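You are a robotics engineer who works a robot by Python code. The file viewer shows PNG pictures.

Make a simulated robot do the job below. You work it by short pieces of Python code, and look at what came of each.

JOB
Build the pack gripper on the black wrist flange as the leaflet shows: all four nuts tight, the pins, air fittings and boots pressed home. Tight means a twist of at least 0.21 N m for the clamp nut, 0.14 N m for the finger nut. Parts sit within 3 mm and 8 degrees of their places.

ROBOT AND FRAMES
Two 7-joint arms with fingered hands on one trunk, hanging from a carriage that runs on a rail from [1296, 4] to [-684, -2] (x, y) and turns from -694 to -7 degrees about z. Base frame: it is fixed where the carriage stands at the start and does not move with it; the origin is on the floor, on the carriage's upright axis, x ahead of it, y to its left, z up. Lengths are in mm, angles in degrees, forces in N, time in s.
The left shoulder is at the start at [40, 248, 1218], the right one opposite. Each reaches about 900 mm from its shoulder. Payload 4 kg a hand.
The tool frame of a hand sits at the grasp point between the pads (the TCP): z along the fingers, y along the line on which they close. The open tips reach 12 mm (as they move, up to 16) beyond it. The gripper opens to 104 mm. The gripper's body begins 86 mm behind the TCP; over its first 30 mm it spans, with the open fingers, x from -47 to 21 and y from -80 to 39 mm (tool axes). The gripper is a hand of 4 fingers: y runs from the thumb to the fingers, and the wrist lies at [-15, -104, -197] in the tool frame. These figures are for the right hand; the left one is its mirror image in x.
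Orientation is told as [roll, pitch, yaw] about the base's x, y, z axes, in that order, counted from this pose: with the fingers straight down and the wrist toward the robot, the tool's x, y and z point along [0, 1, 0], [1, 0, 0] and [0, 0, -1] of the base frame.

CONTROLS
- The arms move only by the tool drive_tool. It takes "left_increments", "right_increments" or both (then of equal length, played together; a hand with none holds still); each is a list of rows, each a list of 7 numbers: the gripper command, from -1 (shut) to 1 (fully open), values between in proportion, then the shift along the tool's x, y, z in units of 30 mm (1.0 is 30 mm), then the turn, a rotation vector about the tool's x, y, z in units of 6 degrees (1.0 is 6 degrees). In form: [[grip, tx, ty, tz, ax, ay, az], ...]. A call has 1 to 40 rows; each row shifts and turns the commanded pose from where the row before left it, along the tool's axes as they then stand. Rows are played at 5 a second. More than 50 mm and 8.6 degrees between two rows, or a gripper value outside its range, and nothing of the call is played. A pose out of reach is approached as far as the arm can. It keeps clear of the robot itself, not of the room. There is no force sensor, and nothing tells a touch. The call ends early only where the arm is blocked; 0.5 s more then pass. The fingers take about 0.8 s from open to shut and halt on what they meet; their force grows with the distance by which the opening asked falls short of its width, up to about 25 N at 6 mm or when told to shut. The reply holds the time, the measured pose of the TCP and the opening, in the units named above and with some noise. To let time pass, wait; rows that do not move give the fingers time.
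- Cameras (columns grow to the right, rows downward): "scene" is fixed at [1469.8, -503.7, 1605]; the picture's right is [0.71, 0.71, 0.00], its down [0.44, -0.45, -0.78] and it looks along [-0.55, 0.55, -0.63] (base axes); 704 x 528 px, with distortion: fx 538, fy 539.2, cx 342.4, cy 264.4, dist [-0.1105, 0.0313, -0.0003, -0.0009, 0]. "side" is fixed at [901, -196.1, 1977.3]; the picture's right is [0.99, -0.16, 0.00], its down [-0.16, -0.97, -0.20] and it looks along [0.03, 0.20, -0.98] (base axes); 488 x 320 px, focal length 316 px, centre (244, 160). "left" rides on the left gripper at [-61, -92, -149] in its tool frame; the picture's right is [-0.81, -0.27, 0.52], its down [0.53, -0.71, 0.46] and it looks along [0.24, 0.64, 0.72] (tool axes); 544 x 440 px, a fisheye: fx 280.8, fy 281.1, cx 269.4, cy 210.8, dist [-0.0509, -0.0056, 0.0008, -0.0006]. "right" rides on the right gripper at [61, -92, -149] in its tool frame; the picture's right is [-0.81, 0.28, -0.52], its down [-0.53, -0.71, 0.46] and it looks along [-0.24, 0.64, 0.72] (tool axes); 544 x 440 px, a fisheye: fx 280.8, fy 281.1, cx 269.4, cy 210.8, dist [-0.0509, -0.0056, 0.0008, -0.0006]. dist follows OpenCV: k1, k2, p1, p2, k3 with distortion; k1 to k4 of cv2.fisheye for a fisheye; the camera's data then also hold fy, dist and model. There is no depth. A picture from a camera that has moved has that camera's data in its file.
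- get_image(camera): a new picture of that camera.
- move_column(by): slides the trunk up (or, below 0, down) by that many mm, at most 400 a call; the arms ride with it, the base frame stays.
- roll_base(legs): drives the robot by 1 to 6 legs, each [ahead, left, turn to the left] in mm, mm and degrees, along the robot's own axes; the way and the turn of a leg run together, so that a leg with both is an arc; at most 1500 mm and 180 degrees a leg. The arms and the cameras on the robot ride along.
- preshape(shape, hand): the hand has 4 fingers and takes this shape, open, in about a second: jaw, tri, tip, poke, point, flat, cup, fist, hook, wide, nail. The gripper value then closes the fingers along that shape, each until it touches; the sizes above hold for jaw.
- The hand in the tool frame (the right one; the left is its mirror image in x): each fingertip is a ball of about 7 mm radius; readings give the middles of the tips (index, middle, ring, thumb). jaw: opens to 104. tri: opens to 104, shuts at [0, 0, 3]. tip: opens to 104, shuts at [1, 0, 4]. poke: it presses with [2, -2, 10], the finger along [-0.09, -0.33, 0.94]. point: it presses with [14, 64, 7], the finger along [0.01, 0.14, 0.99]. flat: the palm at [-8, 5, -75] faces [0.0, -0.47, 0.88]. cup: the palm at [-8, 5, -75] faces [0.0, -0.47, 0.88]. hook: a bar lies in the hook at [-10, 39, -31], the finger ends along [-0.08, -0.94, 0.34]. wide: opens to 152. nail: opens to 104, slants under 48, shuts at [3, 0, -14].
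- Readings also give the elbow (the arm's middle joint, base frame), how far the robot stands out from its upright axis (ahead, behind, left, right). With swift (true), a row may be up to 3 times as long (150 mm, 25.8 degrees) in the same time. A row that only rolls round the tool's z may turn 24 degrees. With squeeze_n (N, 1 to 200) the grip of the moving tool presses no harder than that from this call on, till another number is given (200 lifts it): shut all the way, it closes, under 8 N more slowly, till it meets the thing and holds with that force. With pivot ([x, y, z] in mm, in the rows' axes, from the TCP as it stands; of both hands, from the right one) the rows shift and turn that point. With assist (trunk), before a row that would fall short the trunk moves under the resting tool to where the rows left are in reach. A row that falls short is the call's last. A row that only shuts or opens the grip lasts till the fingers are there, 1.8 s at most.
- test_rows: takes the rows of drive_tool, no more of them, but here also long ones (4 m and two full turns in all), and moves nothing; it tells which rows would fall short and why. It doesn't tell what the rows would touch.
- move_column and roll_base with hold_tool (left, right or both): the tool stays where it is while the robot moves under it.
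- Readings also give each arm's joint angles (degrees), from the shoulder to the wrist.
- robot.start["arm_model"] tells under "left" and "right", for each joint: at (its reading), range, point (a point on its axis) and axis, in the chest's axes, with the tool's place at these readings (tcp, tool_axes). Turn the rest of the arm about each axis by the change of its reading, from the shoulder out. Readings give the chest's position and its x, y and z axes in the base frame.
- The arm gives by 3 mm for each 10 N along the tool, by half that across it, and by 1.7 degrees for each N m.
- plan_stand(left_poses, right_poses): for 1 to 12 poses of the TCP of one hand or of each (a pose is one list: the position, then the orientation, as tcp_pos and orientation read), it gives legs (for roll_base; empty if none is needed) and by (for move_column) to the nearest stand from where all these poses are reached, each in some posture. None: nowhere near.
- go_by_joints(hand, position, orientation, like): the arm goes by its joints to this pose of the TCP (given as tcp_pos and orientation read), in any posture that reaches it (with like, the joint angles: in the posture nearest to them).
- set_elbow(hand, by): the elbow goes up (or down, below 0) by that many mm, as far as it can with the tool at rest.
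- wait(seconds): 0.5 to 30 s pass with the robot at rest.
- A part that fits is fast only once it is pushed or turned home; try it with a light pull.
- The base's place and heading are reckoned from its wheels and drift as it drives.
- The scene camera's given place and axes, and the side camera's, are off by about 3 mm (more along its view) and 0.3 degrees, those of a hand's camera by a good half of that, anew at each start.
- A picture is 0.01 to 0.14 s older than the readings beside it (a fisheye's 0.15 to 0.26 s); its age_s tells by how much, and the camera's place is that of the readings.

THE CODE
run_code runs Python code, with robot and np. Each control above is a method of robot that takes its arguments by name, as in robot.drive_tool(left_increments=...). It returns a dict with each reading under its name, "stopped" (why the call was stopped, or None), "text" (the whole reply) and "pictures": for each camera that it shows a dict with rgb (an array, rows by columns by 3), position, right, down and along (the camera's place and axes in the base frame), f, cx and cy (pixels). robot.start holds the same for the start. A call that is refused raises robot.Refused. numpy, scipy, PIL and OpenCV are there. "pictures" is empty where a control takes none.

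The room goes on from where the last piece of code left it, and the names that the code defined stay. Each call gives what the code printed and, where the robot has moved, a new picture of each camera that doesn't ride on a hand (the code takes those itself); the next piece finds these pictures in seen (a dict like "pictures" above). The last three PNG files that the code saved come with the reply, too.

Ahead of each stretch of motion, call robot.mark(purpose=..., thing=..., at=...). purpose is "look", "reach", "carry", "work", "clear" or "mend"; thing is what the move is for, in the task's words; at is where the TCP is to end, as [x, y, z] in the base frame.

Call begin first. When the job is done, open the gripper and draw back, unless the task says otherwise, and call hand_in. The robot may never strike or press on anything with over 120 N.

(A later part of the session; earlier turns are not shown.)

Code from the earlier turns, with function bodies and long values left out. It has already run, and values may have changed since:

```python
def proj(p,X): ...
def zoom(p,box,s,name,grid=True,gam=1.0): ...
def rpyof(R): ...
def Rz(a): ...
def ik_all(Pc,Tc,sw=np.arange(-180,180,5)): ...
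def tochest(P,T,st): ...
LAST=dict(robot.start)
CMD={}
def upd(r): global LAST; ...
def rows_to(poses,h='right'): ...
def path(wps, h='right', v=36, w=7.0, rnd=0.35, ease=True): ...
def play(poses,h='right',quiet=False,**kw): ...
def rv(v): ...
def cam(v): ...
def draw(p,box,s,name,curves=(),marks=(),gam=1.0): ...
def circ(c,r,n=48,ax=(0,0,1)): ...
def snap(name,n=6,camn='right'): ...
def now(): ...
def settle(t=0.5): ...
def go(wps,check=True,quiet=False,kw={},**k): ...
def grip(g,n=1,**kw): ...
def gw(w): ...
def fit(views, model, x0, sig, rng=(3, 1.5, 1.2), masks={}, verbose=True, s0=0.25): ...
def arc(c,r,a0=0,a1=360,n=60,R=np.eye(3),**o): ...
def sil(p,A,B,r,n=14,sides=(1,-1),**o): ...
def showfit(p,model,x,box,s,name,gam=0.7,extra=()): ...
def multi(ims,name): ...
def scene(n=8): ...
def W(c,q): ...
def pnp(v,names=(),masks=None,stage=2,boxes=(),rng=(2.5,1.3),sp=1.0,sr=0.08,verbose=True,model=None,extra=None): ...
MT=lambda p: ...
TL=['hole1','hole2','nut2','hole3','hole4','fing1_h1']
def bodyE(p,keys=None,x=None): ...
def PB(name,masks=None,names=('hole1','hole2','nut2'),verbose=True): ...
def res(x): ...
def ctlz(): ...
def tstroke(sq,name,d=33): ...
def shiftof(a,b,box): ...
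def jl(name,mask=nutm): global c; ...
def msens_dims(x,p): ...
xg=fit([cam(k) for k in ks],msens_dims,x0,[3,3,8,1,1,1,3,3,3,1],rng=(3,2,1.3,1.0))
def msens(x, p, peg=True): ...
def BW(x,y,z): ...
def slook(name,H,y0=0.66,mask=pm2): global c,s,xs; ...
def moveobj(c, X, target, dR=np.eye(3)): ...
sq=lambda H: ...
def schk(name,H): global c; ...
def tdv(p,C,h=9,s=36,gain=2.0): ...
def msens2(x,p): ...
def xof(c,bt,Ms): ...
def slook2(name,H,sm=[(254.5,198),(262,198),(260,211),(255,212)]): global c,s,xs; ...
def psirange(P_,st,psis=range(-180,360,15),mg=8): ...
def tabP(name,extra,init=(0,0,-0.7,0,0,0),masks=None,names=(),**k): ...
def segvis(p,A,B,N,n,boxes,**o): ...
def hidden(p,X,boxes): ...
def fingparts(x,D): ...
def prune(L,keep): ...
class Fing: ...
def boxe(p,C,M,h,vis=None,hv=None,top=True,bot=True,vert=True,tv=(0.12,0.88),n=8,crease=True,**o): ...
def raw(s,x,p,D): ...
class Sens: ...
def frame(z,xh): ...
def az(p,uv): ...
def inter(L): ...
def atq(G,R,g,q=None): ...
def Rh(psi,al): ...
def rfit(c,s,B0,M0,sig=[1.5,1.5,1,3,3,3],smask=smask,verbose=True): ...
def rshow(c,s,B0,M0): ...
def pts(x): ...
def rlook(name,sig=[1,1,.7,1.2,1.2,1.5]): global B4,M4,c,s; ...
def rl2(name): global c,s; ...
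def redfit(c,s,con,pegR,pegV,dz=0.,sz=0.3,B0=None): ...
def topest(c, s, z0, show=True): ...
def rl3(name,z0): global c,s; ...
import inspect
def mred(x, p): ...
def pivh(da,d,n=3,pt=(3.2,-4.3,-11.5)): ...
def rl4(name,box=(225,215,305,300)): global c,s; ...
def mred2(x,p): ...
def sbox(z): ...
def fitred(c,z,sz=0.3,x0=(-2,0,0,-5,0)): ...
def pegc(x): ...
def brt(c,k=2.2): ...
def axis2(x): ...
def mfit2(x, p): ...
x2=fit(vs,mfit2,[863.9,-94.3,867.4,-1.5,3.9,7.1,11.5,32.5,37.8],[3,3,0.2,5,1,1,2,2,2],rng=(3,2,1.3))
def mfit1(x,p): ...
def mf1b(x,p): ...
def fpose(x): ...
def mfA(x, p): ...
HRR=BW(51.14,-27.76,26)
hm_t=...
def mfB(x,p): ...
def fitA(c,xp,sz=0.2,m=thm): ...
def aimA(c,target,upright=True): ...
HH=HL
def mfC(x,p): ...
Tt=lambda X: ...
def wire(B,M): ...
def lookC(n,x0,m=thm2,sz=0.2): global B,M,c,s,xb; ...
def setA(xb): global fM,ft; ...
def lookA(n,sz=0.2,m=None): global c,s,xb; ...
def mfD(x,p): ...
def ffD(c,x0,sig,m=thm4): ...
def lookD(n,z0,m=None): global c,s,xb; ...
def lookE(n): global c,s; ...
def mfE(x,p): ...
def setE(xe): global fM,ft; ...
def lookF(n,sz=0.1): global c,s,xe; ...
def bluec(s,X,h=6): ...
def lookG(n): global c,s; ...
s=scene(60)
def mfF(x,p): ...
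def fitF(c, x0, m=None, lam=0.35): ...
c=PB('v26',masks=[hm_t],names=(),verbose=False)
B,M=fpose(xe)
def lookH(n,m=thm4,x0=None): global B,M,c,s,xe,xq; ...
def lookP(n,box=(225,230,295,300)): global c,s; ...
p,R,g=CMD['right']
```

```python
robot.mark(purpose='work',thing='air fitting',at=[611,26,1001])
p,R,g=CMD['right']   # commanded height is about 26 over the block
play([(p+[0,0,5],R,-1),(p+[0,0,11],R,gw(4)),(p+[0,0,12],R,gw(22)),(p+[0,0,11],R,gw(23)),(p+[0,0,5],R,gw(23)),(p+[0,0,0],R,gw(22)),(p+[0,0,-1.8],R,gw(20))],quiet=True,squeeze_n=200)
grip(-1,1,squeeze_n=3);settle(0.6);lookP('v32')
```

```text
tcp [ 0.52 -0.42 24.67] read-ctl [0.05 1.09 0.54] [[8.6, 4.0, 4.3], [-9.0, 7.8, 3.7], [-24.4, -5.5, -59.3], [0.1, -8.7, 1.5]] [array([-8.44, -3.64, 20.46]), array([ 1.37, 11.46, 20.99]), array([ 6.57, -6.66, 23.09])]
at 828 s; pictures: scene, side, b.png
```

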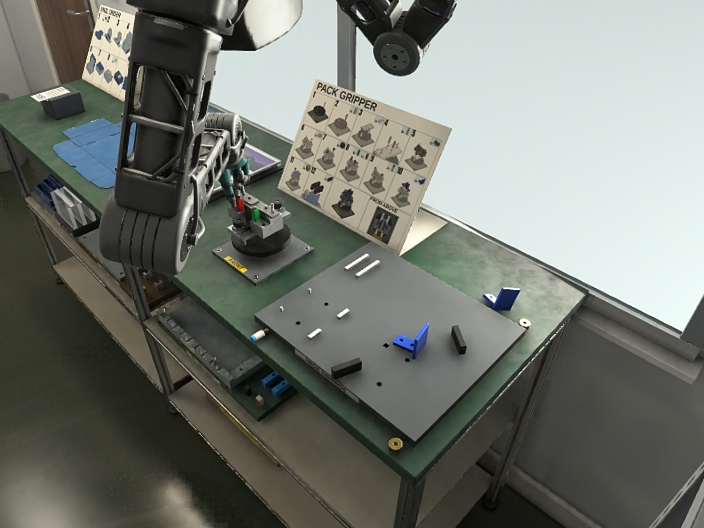

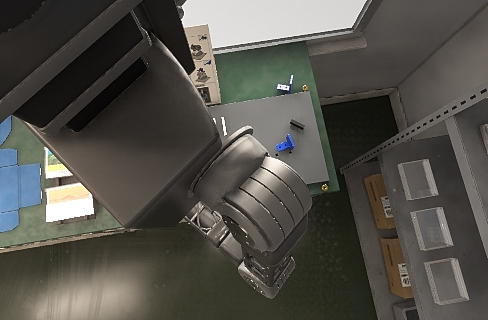

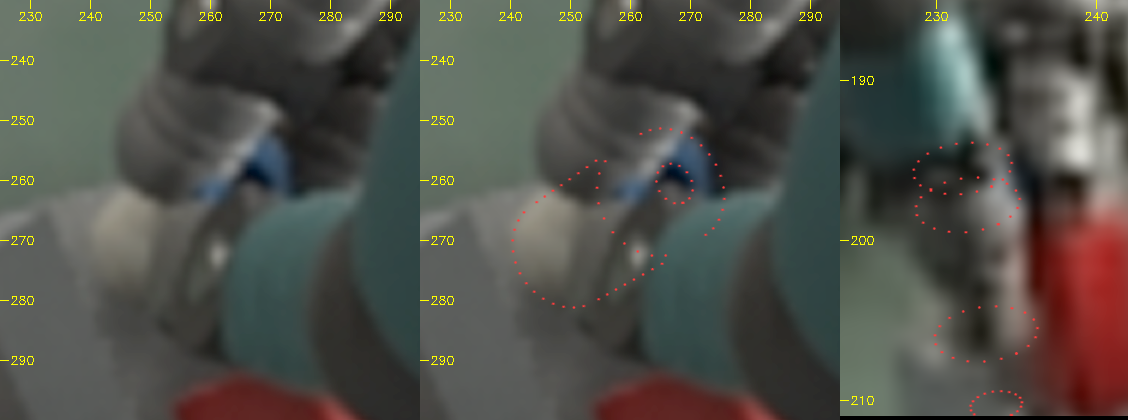

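```python
p,R,g=CMD['right']
play([(p+[0,0,z],R,g) for z in (1.2,2.4,3.8)],quiet=True);settle(0.5);lookP('v33')
```

```text
tcp [ 1.03 -0.55 26.79] read-ctl [-0.44 -0.41 -0.86] [[8.6, 4.0, 4.3], [-7.8, 7.7, 5.2], [-24.4, -5.5, -59.3], [0.1, -8.7, 1.5]] [array([-7.93, -3.78, 22.57]), array([ 1.07, 10.42, 21.61]), array([ 7.08, -6.79, 25.22])]
at 829 s; pictures: scene, side, b.png
```

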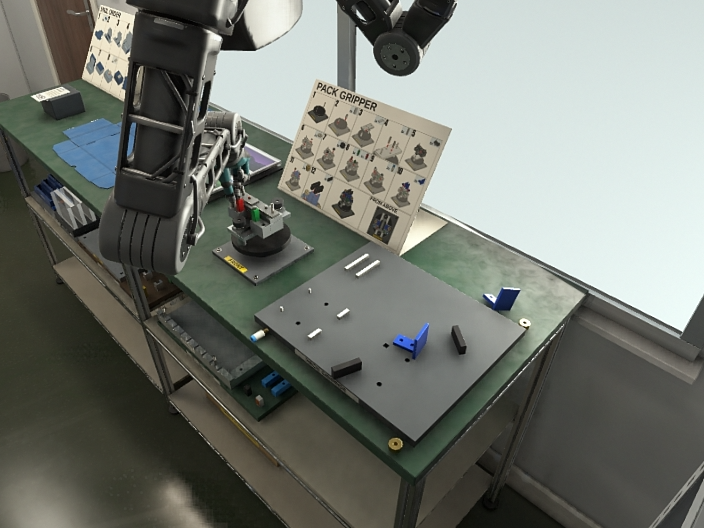

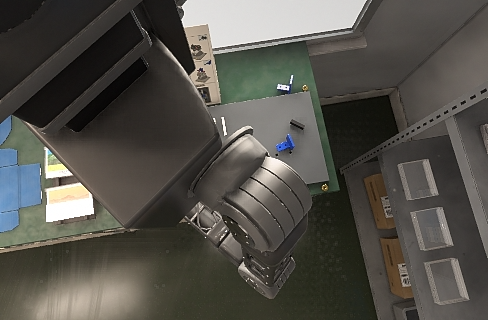

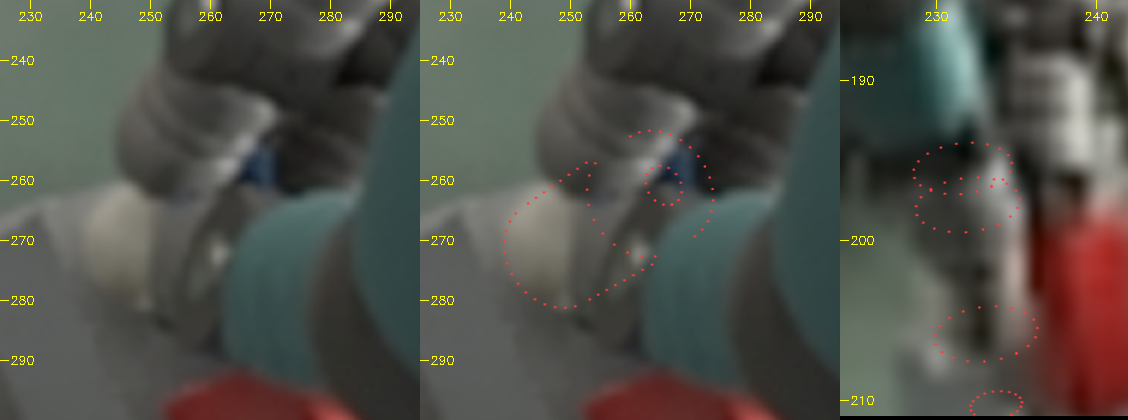

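```python
p,R,g=CMD['right']
play([(p+[0,0,z],R,g) for z in (1.5,3.0)],quiet=True);settle(0.5);lookP('v34')
```

```text
tcp [ 0.29 -0.11 31.32] read-ctl [-1.83  0.46  1.09] [[9.6, 2.7, 3.5], [-8.4, 8.0, 3.5], [-24.4, -5.5, -59.3], [0.6, -6.3, 2.4]] [array([-8.46, -4.95, 27.9 ]), array([ 0.58, 11.5 , 27.86]), array([ 4.28, -4.99, 28.86])]
at 831 s; pictures: scene, side, b.png
```

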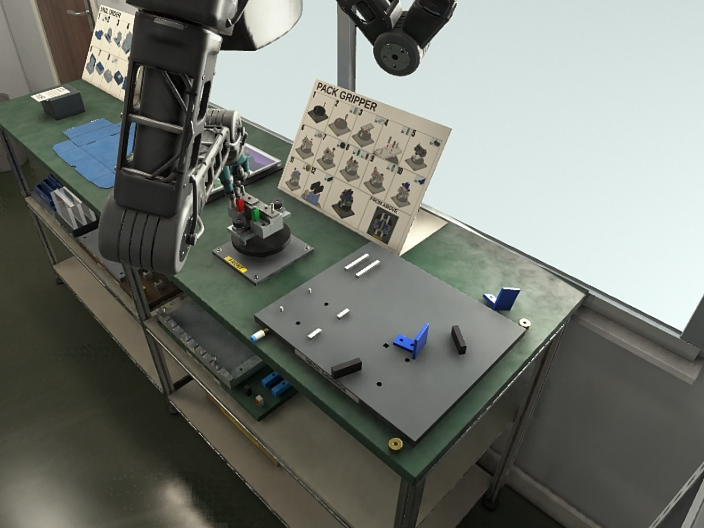

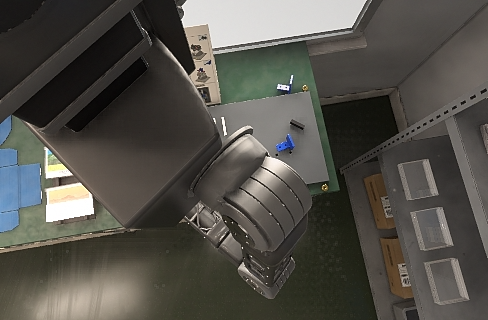

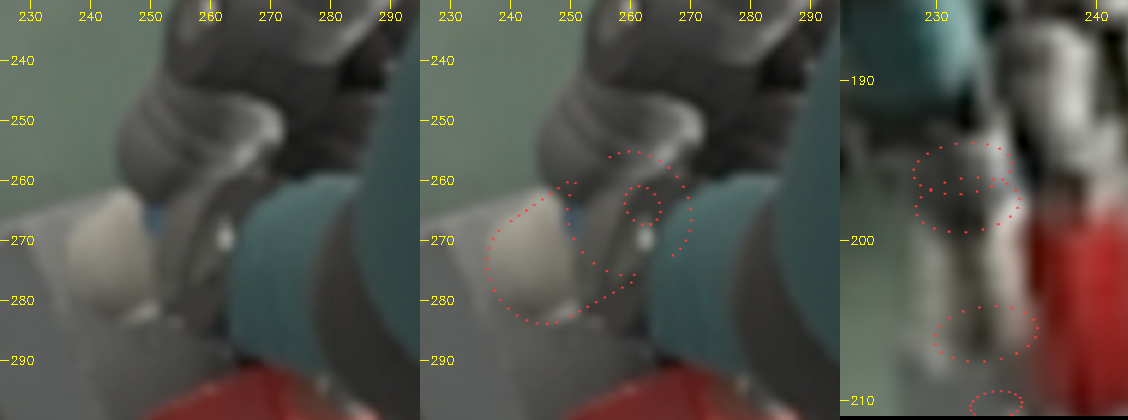

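```python
ST=(749.5,37.5,1540)
def best(P_,R_):
    o=ik_all(*tochest(np.array(P_,float),R_,ST))
    if o is None or not len(o): return None
    o=o[o[:,11]==(0 if False else o[:,11])];o=o[o[:,5]<0]
    if not len(o): return None
    return o[o[:,10].argmax()]
np.set_printoptions(linewidth=200)
print('pick');
for psi,sg in ((0,1),(180,-1)):
    for al in (0,20,30,45,60):
        b=best([863,-117,865],Rh(psi,sg*al));print(psi,sg*al,None if b is None else (np.round(b[:7]),round(b[10])))
print('insert')
for al in (-90,-70,-60,-45,45,60,70,90):
    print(al,[(psi,None if (b:=best([712,28,992],Rh(psi,al))) is None else round(b[10])) for psi in (-45,0,38,60,90,135,180,218,240,270)])
print(LAST['right_joint angles'])
```

```text
pick
0 0 (array([-31.,  30., -67.,  93., -54., -79., 132.]), 35)
0 20 (array([-48.,  26., -46.,  89., -84., -53., 154.]), 18)
0 30 (array([  13.,   25., -139.,   84.,  -36.,  -97., -167.]), 5)
0 45 (array([ -49.,   22.,  -37.,   73., -129.,  -49., -153.]), 17)
0 60 (array([ -30.,   26.,  -68.,   56., -116.,  -73., -138.]), 34)
180 0 (array([ -1.,  47., -78.,  99.,  58., -48., -99.]), 65)
180 -20 (array([   9.,   54.,  -97.,   99.,   75.,  -19., -121.]), 50)
180 -30 (array([  33.,   47., -133.,   96., -127.,   -9.,   89.]), 14)
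180 -45 (array([-18.,  52., -67.,  87., 136., -28., 149.]), 23)
180 -60 (array([-32.,  41., -43.,  75., 132., -50., 131.]), 32)
insert
-90 [(-45, None), (0, None), (38, None), (60, None), (90, None), (135, 38), (180, 29), (218, 38), (240, 33), (270, 27)]
-70 [(-45, 3), (0, None), (38, None), (60, 1), (90, 22), (135, 47), (180, 33), (218, 24), (240, 16), (270, 14)]
-60 [(-45, 7), (0, None), (38, None), (60, 10), (90, 28), (135, 47), (180, 46), (218, 12), (240, 6), (270, 6)]
-45 [(-45, None), (0, None), (38, 10), (60, 20), (90, 34), (135, 49), (180, 55), (218, 39), (240, 28), (270, 12)]
45 [(-45, 7), (0, 4), (38, 23), (60, 43), (90, 59), (135, 50), (180, 26), (218, 7), (240, None), (270, None)]
60 [(-45, 10), (0, 11), (38, 13), (60, 21), (90, 60), (135, 45), (180, 18), (218, None), (240, None), (270, None)]
70 [(-45, 3), (0, 20), (38, 22), (60, 24), (90, 51), (135, 42), (180, 12), (218, None), (240, None), (270, None)]
90 [(-45, None), (0, 23), (38, 38), (60, 30), (90, 45), (135, 33), (180, None), (218, None), (240, None), (270, None)]
[-13.4, 23.4, -93.9, 111.6, -12.1, -51.9, -4.4]
at 831 s; pictures: none, as the robot has not moved
```

```python
robot.mark(purpose='clear',thing='air fitting',at=[640,0,1060])
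p,R,g=CMD['right']
go([(p+[0,0,20],R,gw(20)),(np.array([650,-5,1065.]),Rh(115,0),gw(50))],v=25,w=7,quiet=True,kw=dict(squeeze_n=200))
robot.mark(purpose='reach',thing='air fitting',at=[863,-122,853])
upd(robot.preshape(shape='nail',hand='right'));CMD['right'][2]=1.0
R1=Rh(-0.6,0)
go([(np.array([790,-90,1050.]),Rh(50,0),0),(np.array([861,-122,985.]),R1,gw(30)),(np.array([863,-122,880.]),R1,gw(26))],v=36,w=8)
settle(0.8);snap('x1',8);c=cam('x1')
def mf2(x,p): return mfit2(np.r_[x,3.75,7.05,11.6,32.0,37.4],p)
draw(c,(0,0,544,440),2,'a.png',[q[0] for q in mf2(x2[:4],c)],gam=0.8);print(LAST['right_fingertips'])
```

```text
t 837.2 tcp [ 862.42 -121.    883.52] rpy [-0.46 -0.14 -0.5 ] err [-0.58  1.    3.52] [-0.47 -0.14  0.1 ] w 25.1 q [-41.5, 27.7, -55.7, 97.3, -61.2, -74.1, 126.6] Lelb [777.4, 365.2, 1286.7] chest z 1539.9
  tips [[2.0, 19.6, -14.3], [-8.9, -4.1, -47.7], [-25.0, -7.1, -55.1], [2.3, -19.9, -15.1]]
[[2.0, 19.6, -14.3], [-8.9, -4.1, -47.7], [-25.0, -7.1, -55.1], [1.8, -21.2, -15.0]]
at 838 s; pictures: scene, side, a.png
```

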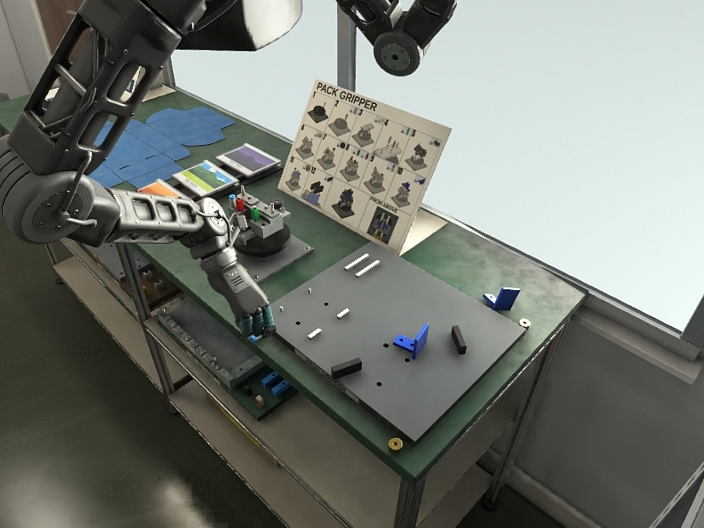

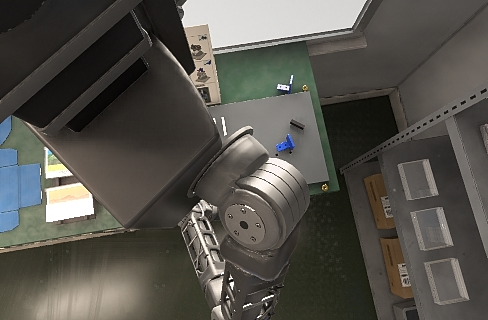

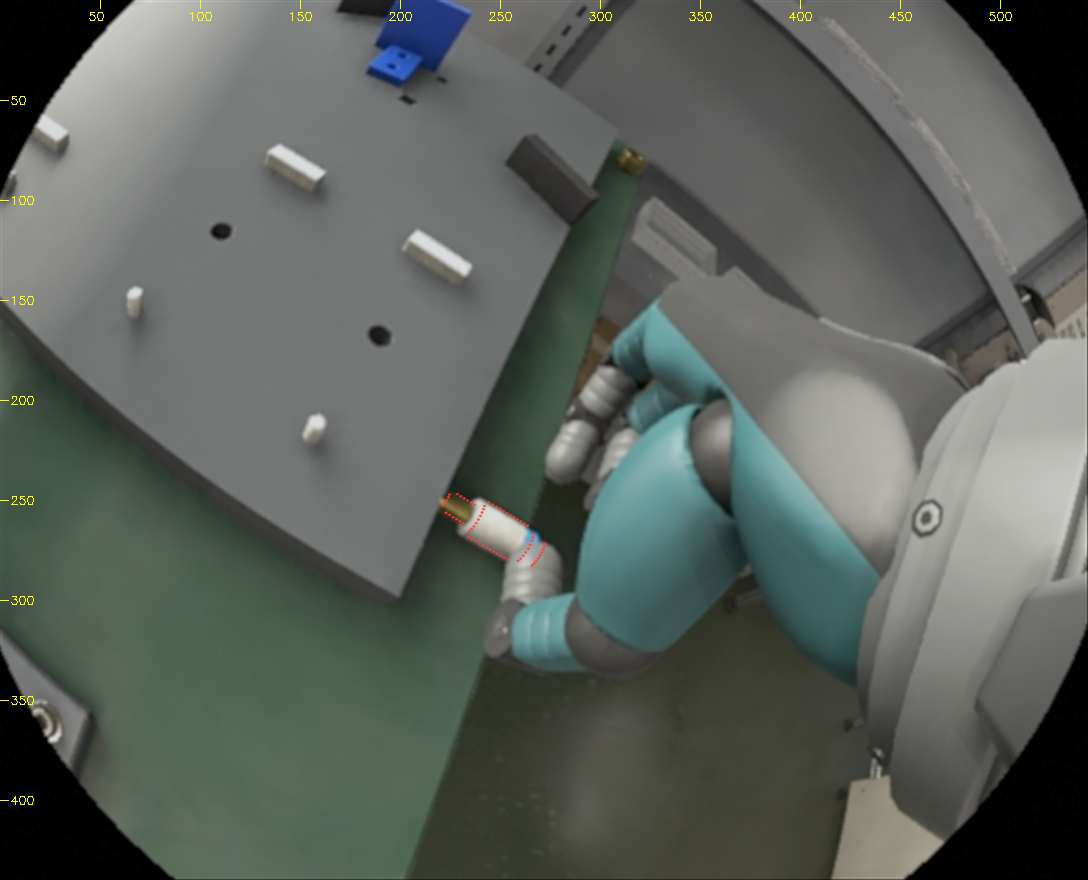

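```python
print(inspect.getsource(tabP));print(type(MT),len(MT) if hasattr(MT,'__len__') else '',TL if 'TL' in globals() else '')
hmN2=[(250,275),(262,268),(270,245),(268,222),(290,185),(310,160),(340,135),(544,170),(544,440),(440,440),(330,340),(240,335),(240,300)]
c=tabP('x1',MT,masks=[hmN2])
xx=fit([c],mf2,x2[:4],[3,3,0.1,3],rng=(3,2,1.3),masks={0:[hmN2]})
G2=np.array(xx[:3])+axis2(xx)*23.5;print(G2,c['tcp'],c['R'].T@(G2-c['tcp']),rpyof(c['R']))
showfit(c,mf2,xx,(210,230,290,300),10,'b.png',gam=0.8);
```

```text
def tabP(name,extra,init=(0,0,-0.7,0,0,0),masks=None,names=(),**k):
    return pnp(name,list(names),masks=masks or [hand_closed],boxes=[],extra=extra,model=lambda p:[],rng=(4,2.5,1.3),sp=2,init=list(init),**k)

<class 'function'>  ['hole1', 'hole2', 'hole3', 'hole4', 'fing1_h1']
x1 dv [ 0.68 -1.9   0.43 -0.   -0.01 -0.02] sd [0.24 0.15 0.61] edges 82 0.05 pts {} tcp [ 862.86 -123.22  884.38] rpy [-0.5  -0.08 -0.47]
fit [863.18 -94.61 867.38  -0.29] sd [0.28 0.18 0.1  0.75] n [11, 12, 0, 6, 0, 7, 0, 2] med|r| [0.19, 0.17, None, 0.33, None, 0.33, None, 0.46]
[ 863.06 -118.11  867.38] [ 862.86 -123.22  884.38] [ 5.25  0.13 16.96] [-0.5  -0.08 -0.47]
at 838 s; pictures: b.png
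```

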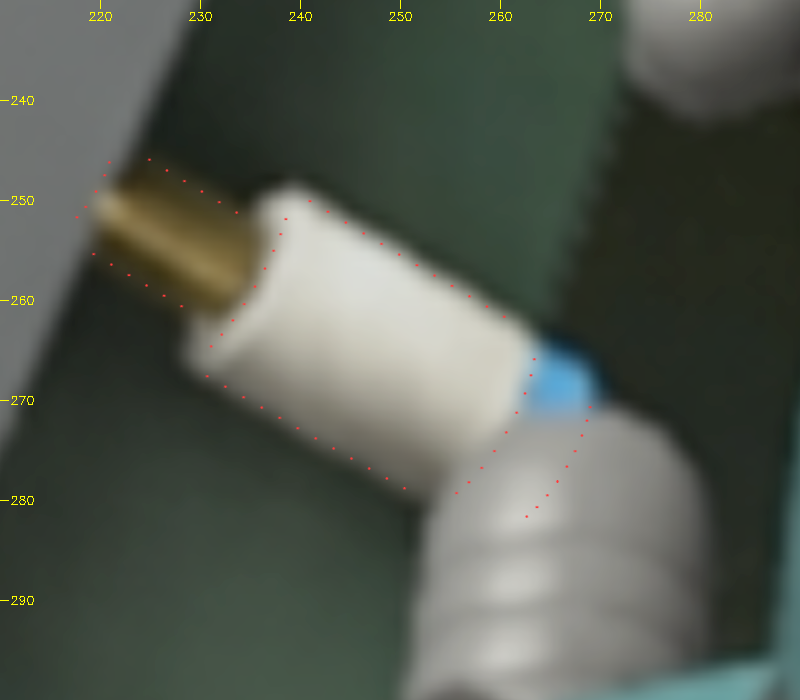

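```python
p,R,g=CMD['right']
go([(p+[1.7,2.4,-10],R,g),(p+[1.7,2.4,-27.5],R,g)],v=9,quiet=True);settle(0.8);snap('x2',8)
hmN3=[(254,272),(268,262),(272,245),(268,222),(290,185),(310,160),(340,135),(544,170),(544,440),(440,440),(330,340),(240,335),(240,300)]
c=tabP('x2',MT,masks=[hmN3])
xx=fit([c],mf2,xx,[3,3,0.1,3],rng=(3,2,1.3),masks={0:[hmN3]})
G2=np.array(xx[:3])+axis2(xx)*23.5;print(G2,c['tcp'],c['R'].T@(G2-c['tcp']),rpyof(c['R']),now()[0]-ctlz(),LAST['right_fingertips'])
showfit(c,mf2,xx,(220,210,310,300),9,'b.png',gam=0.8);
```

```text
x2 dv [ 1.52 -1.07 -0.33  0.01 -0.01 -0.06] sd [0.3  0.17 0.58] edges 81 0.05 pts {} tcp [ 864.35 -121.46  856.36] rpy [-0.51 -0.15 -0.46]
fit [863.53 -94.37 867.38  -1.54] sd [0.39 0.19 0.1  1.31] n [7, 5, 0, 3, 0, 7, 0, 0] med|r| [0.15, 0.09, None, 0.12, None, 0.1, None, None]
[ 862.9  -117.86  867.38] [ 864.35 -121.46  856.36] [  3.49  -1.45 -11.05] [-0.51 -0.15 -0.46] [-0.45  0.61  0.72] [[2.0, 19.6, -14.3], [-8.9, -4.1, -47.7], [-25.0, -7.1, -55.1], [1.8, -21.2, -15.0]]
at 840 s; pictures: scene, side, b.png
```

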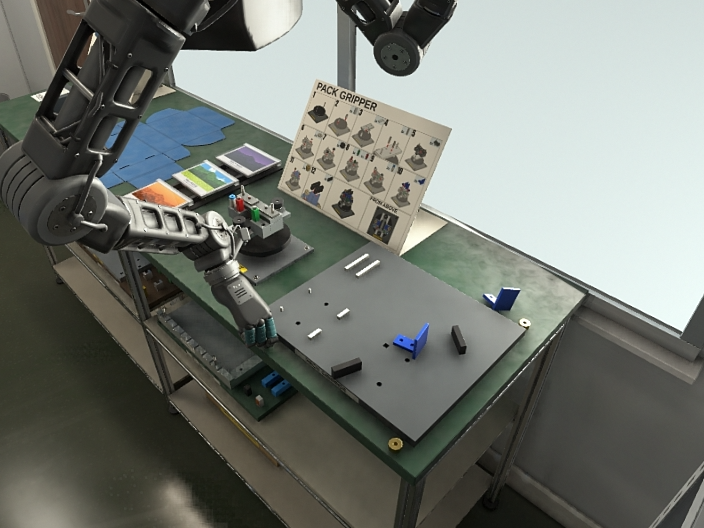

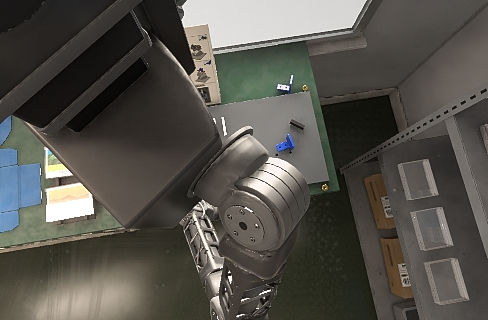

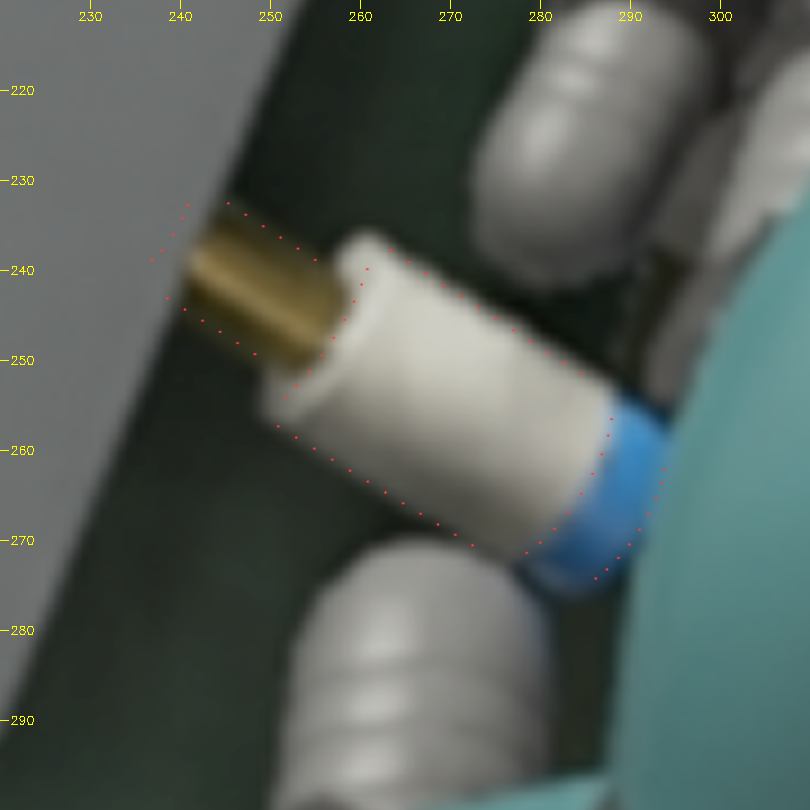

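```python
p,R,g=CMD['right']
play([(p+[0,0.6,-2],R,g),(p+[0,0.8,-3.7],R,g)],quiet=True)
grip(-1,1,squeeze_n=5);settle(0.8);snap('x3',8)
hmN4=[(256,266),(266,258),(280,262),(280,250),(272,240),(268,222),(290,185),(310,160),(340,135),(544,170),(544,440),(440,440),(330,340),(240,335),(240,300)]
c=tabP('x3',MT,masks=[hmN4])
xx=fit([c],mf2,xx,[3,3,0.1,3],rng=(3,2,1.3),masks={0:[hmN4]})
G2=np.array(xx[:3])+axis2(xx)*23.5;print(G2,c['tcp'],c['R'].T@(G2-c['tcp']),rpyof(c['R']),now()[0]-ctlz(),LAST['right_fingertips'],LAST['right_grip_width'])
showfit(c,mf2,xx,(220,210,310,300),9,'b.png',gam=0.8);
```

```text
x3 dv [ 0.24 -2.3   0.55 -0.01 -0.03 -0.04] sd [0.31 0.17 0.59] edges 77 0.05 pts {} tcp [ 864.92 -121.43  852.94] rpy [-0.45 -0.15 -0.45]
fit [862.96 -94.06 867.38  -0.71] sd [0.32 0.16 0.1  1.28] n [4, 4, 2, 5, 0, 7, 0, 0] med|r| [0.09, 0.07, 0.27, 0.39, None, 0.11, None, None]
[ 862.67 -117.56  867.38] [ 864.92 -121.43  852.94] [  3.74  -2.25 -14.47] [-0.45 -0.15 -0.45] [ 1.71  1.04 -0.36] [[3.5, 11.4, -13.8], [-8.7, -4.0, -51.9], [-24.8, -6.8, -60.0], [3.5, -14.2, -14.5]] 9.1
at 842 s; pictures: scene, side, b.png
```

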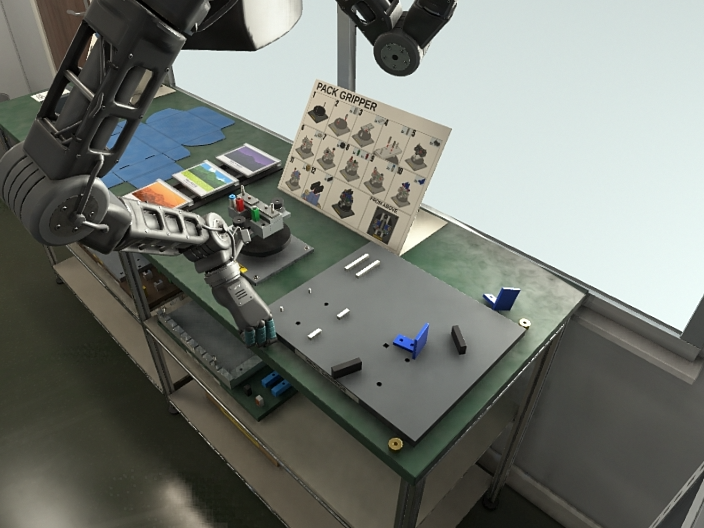

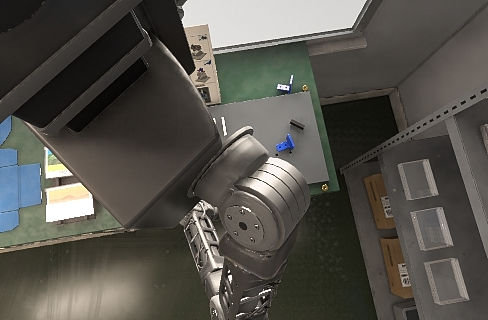

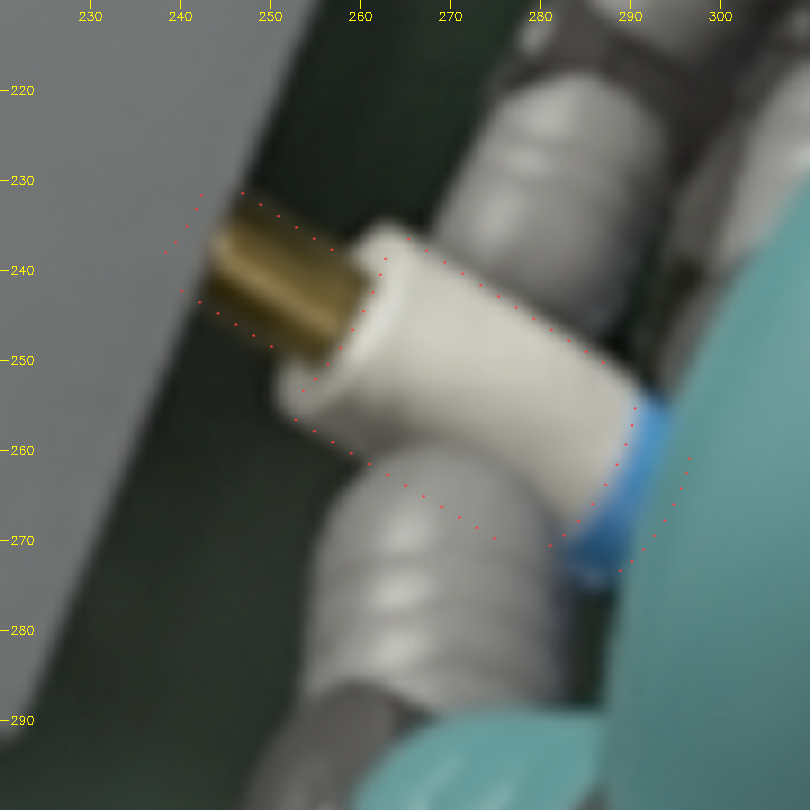

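```python
B2=np.array([xx[0],-94.6,867.38]);ft=c['R'].T@(B2-c['tcp']);fM=c['R'].T@frame(axis2(xx),[1,0,0]);print(ft,fM[:,2])
robot.mark(purpose='carry',thing='air fitting',at=[702,38,993])
p,R,g=CMD['right']
ps=[(p+[0,-1,4],R,g),(p+[0,-1.5,11],R,g),(p+[0,-1.5,19],R,g),(p+[0,-1,27],R,g)]
CM0=CMD['right'];CMD['right']=list(ps[-1]);ps+=path([(p+[0,10,50],Rh(8,0),g),(np.array([850,-35,945.]),Rh(60,0),g)],v=20,w=7);CMD['right']=CM0
play(ps,quiet=True);settle(0.7);snap('x4',8);c=cam('x4')
def mfG(x,p):
    # held fitting, pose in the tool frame: foot (3), tilts of the axis about tool y and z
    a=p['R']@(rv([0,x[3],x[4]])@np.array([-1.,0,0]));B=W(p,x[:3]);M=frame(a,p['R'][:,2]);v=M.T@(p['position']-B);a0=np.degrees(np.arctan2(v[1],v[0]))
    L=sil(p,B+a*13,B+a*30,7.0,10,pol=0,thr=2)+sil(p,B+a*2,B+a*7,3.75,5,ch=(0,0,1),thr=2)
    X,N,o=arc(B+a*32,7.0,a0-70,a0+70,11,M);L.append((X,np.tile(a,(11,1)),dict(ch=(-1,0,1),thr=5)))
    L.append(arc(B+a*11.6,7.0,a0+100,a0+135,3,M,pol=0,thr=3));L.append(arc(B+a*11.6,7.0,a0-135,a0-100,3,M,pol=0,thr=3))
    L.append(arc(B+a*0.3,3.0,a0+110,a0+250,6,M,ch=(0,0,1),thr=2))
    return L
xg0=np.r_[ft,0,0]
print(LAST['right_fingertips'],LAST['right_grip_width'],LAST['right_joint angles'])
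multi([zoom(c,(225,215,305,295),7,'b.png',gam=0.8),showfit(c,mfG,xg0,(225,215,305,295),7,'b.png',gam=0.8)],'b.png');
```

```text
[ 26.7   -2.14 -14.66] [-1.   -0.    0.01]
[[3.3, 10.9, -12.4], [-9.0, -3.0, -57.4], [-24.7, -5.0, -64.4], [3.5, -14.2, -14.5]] 8.4 [-29.5, 43.3, -69.3, 115.0, -55.9, -53.1, 79.1]
at 846 s; pictures: scene, side, b.png
```

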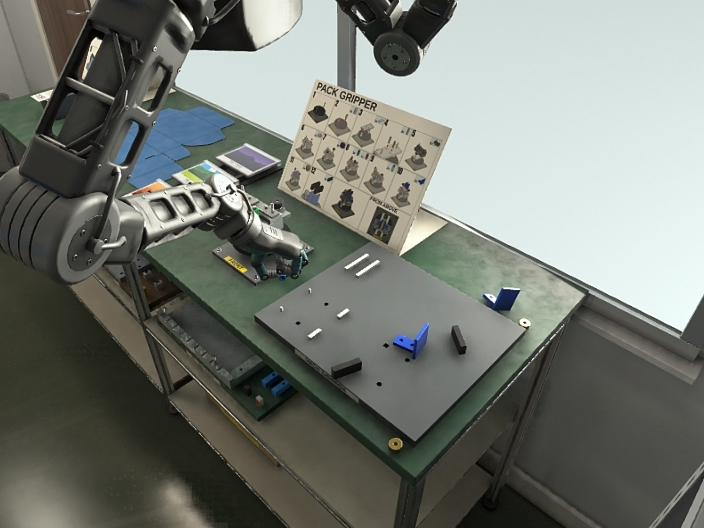

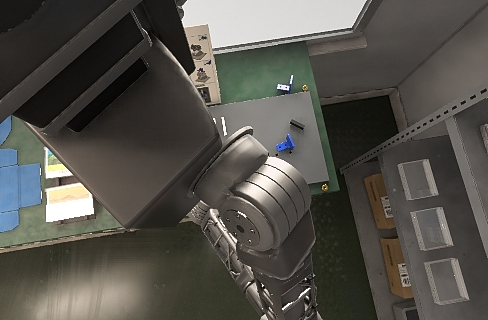

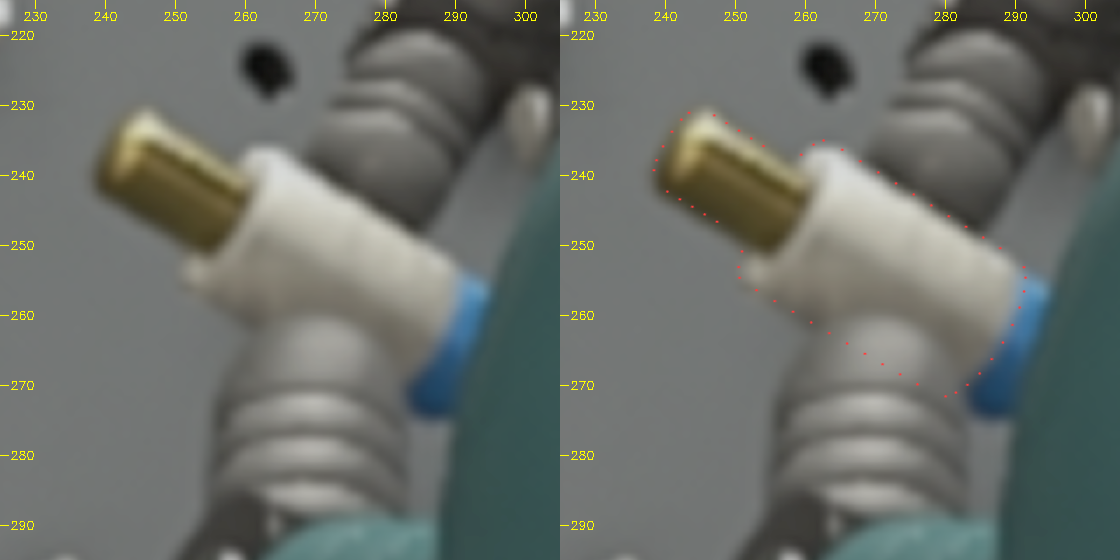

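```python
HH=HRR;Rf=Rh(225,-90);Tf=HH+[0,0,18]-Rf@ft;print(Tf)
wps=[(np.array([845,-20,1010.]),Rh(115,-15),-1),(np.array([810,5,1045.]),Rh(175,-52),-1),(Tf+[30,-15,28],Rh(215,-82),-1),(Tf+[0,0,8],Rf,-1),(Tf,Rf,-1)]
ps=path(wps,v=30,w=7);print(len(ps));print(robot.test_rows(right_increments=rows_to(ps))['text'][:600])
for q in ps[::3]+[ps[-1]]:
    o=ik_all(*tochest(q[0],q[1],ST));o=o[o[:,5]<0] if o is not None else None
    b=o[o[:,10].argmax()] if o is not None and len(o) else None
    print(np.round(q[0]),'cam',np.round(q[0]+q[1]@[61,-92,-149]),'wr',np.round(q[0]+q[1]@[-15,-104,-197]),None if b is None else (np.round(b[:7]),np.round(Rz(37.5)@b[7:10]+[749.5,0,1540]),round(b[10])))
```

```text
[ 700.46   37.21 1021.11]
29
every row is in reach
right fingertips at the last pose, as now bent (base frame): [[699.0, 20.0, 1020.0], [740.0, -1.0, 1032.0], [747.0, -5.0, 1048.0], [718.0, 36.0, 1020.0]]
[850. -34. 950.] cam [ 752.  -90. 1097.] wr [ 814. -134. 1146.] (array([-10.,  46., -90., 116., -51., -61.,  85.]), array([1030., -368., 1298.]), 54)
[848. -29. 973.] cam [ 760. -116. 1111.] wr [ 829. -137. 1167.] (array([ -9.,  50., -90., 121., -50., -53.,  65.]), array([1043., -377., 1312.]), 57)
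[846. -23. 996.] cam [ 780. -136. 1128.] wr [ 846. -134. 1190.] (array([ -7.,  54., -90., 126., -43., -46.,  41.]), array([1058., -382., 1324.]), 57)
[ 841.  -17. 1014.] cam [ 802. -155. 1131.] wr [ 857. -138. 1201.] (array([ -8.,  56., -89., 129., -40., -38.,  20.]), array([1065., -389., 1336.]), 58)
[ 830.  -10. 1025.] cam [ 825. -172. 1114.] wr [ 866. -152. 1193.] (array([-12.,  58., -84., 128., -45., -25.,   6.]), array([1061., -402., 1347.]), 54)
[ 820.   -2. 1035.] cam [ 855. -173. 1099.] wr [ 881. -156. 1184.] (array([ -5.,  60., -90., 127., -48., -14.,  -5.]), array([1082., -393., 1352.]), 57)
[ 809.    5. 1045.] cam [ 888. -157. 1088.] wr [ 900. -149. 1177.] (array([ -4.,  61., -88., 126.,  15.,  -4., -82.]), array([1087., -391., 1354.]), 59)
[ 777.   12. 1047.] cam [ 900. -127. 1052.] wr [ 918. -134. 1140.] (array([  7.,  56., -96., 118., 131., -15., 154.]), array([1104., -360., 1336.]), 18)
[ 744.   19. 1048.] cam [ 900.  -78. 1020.] wr [ 926.  -97. 1105.] (array([  17.,   48., -104.,  109.,  137.,  -31.,  142.]), array([1117., -311., 1310.]), 27)
[ 704.   36. 1029.] cam [874.  -7. 969.] wr [ 916.  -33. 1046.] (array([ 13.,  34., -96.,  92., 129., -53., 138.]), array([1076., -261., 1261.]), 34)
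[ 700.   37. 1021.] cam [871.  -3. 960.] wr [ 913.  -29. 1036.] (array([ 12.,  33., -96.,  89., 129., -55., 137.]), array([1070., -255., 1256.]), 35)
at 846 s; pictures: scene, side
```

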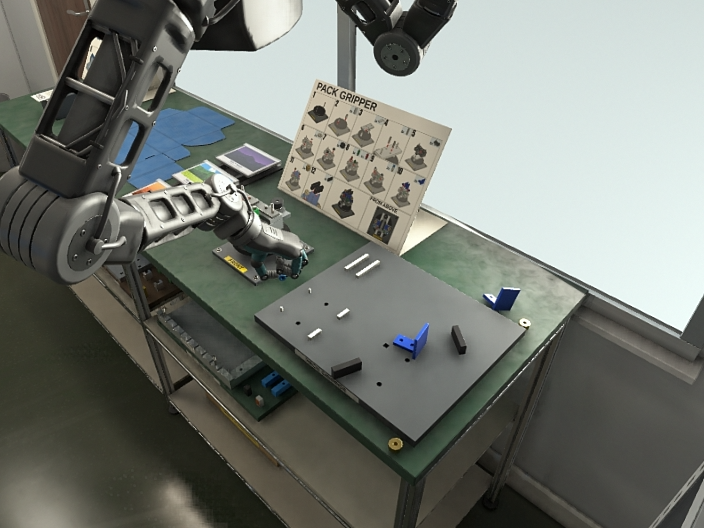

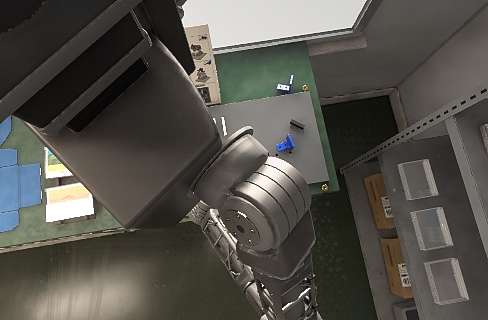

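```python
r=play(ps);settle(0.9);snap('x5',8);c=cam('x5')
draw(c,(0,0,544,440),2,'a.png',[q[0] for q in mfG(xg0,c)]+[(circ(HH,4.1,24),(0,255,255))],gam=0.8);
```

```text
t 852.6 tcp [ 698.66   35.99 1021.64] rpy [ -89.66   -0.2  -135.1 ] err [-1.8  -1.23  0.53] [-0.38 -0.1  -0.1 ] w 9.0 q [10.2, 32.9, -93.2, 89.8, -53.4, 55.5, -41.2] Lelb [777.4, 365.2, 1286.7] chest z 1540.0
  tips [[3.7, 10.6, -13.9], [-9.0, -3.0, -57.4], [-24.7, -5.0, -64.4], [3.5, -14.2, -14.5]]
at 853 s; pictures: scene, side, a.png
```

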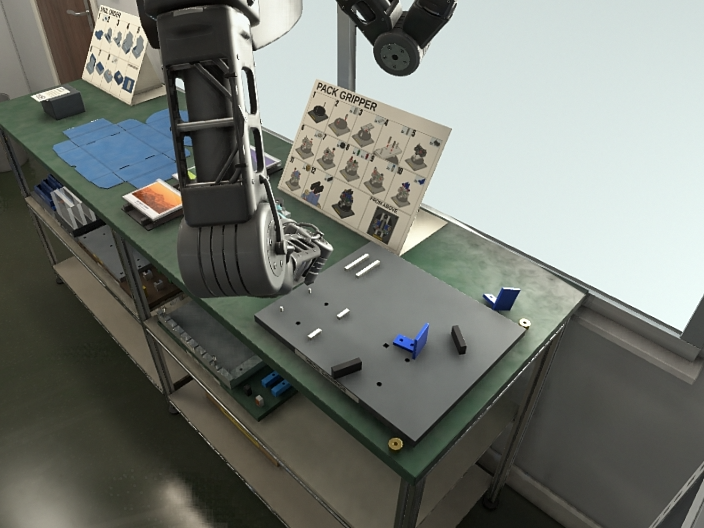

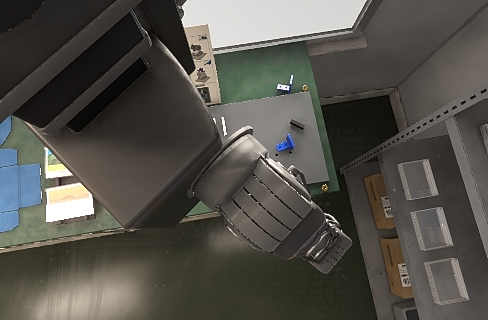

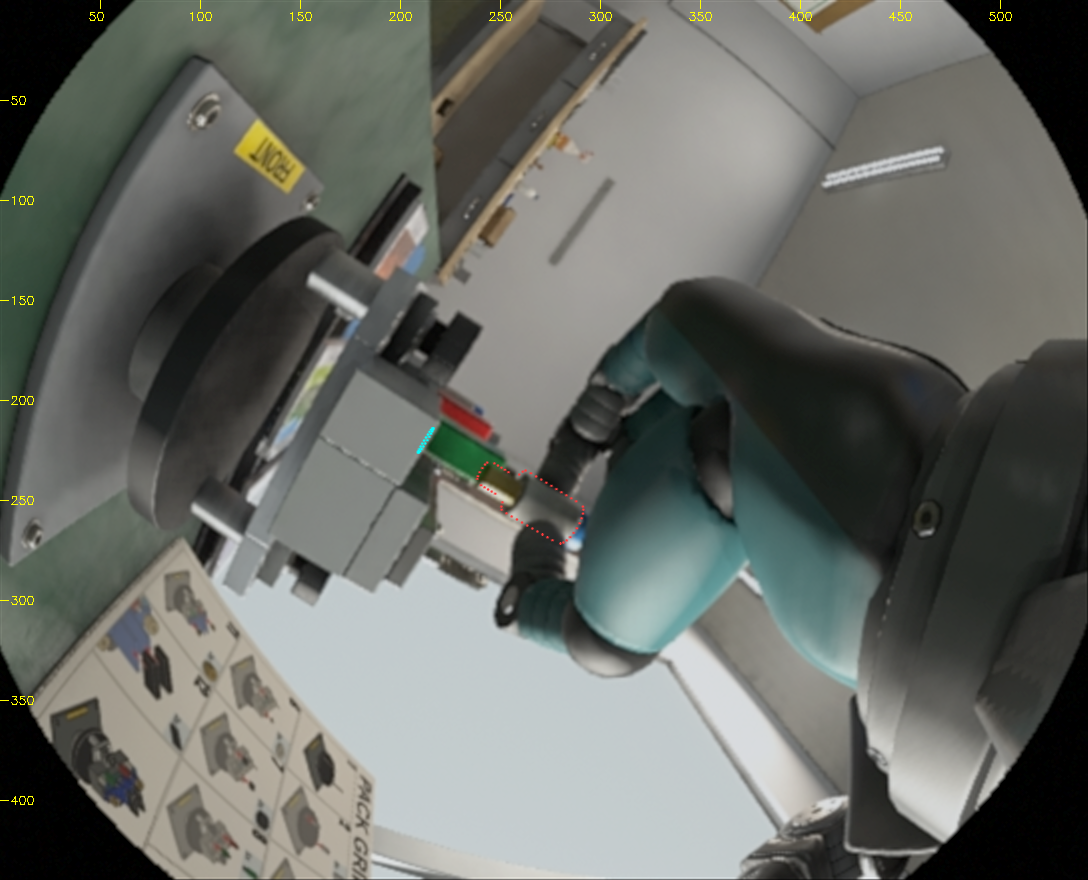

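```python
hm_x=[(236,243),(243,228),(262,232),(272,215),(290,185),(310,160),(340,135),(544,170),(544,440),(440,440),(330,340),(240,320),(246,262)]
c=PB('x5',masks=[hm_x],names=(),verbose=True)
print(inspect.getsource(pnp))
bodyE.o=c['position'];Eb=bodyE(c);bodyE.o=None
draw(c,(120,130,320,320),5,'a.png',[q[0] for q in Eb]+[(circ(HH,4.1,24),(0,255,255))],gam=0.8);
thx=[(255,268),(262,259),(272,258),(282,266),(286,300),(250,300)]
xg=fit([cam('x4')],mfG,xg0,[1,1,0.1,3,3],rng=(2,1.3),masks={0:[thx]})
xg=fit([c],mfG,xg0,[1,1,0.1,3,3],rng=(2,1.3),masks={0:[thx]});print(W(c,xg[:3])-HH)
showfit(c,mfG,xg,(200,205,305,295),9,'b.png',gam=0.7,extra=[(circ(HH,4.1,24),(0,255,255))]);
```

```text
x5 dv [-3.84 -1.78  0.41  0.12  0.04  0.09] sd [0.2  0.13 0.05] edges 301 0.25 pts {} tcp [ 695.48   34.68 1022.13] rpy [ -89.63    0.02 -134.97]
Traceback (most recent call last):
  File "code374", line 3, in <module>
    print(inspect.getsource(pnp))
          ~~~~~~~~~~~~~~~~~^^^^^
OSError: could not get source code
at 853 s; pictures: none, as the robot has not moved
```

```python
bodyE.o=c['position'];Eb=bodyE(c);bodyE.o=None
draw(c,(120,130,320,320),5,'a.png',[q[0] for q in Eb]+[(circ(HH,4.1,24),(0,255,255))],gam=0.8);
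thx=[(255,268),(262,259),(272,258),(282,266),(286,300),(250,300)]
xg4=fit([cam('x4')],mfG,xg0,[1,1,0.1,3,3],rng=(2,1.3),masks={0:[thx]})
xg=fit([c],mfG,xg0,[1,1,0.1,3,3],rng=(2,1.3),masks={0:[thx]});print(W(c,xg[:3])-HH)
showfit(c,mfG,xg,(200,205,305,295),9,'b.png',gam=0.7,extra=[(circ(HH,4.1,24),(0,255,255))]);
```

```text
fit [ 26.78  -2.8  -14.65   0.45  -0.61] sd [0.24 0.19 0.1  1.62 1.28] n [2, 10, 5, 0, 9, 0, 3, 6] med|r| [0.24, 0.11, 0.07, None, 0.2, None, 0.43, 0.51]
fit [ 26.54  -2.89 -14.65   0.18  -0.77] sd [0.2  0.38 0.1  1.58 1.48] n [1, 8, 0, 3, 8, 3, 3, 6] med|r| [0.16, 0.16, None, 1.05, 0.35, 0.47, 0.96, 0.25]
[-4.33 -2.11 19.28]
at 853 s; pictures: a.png, b.png
```

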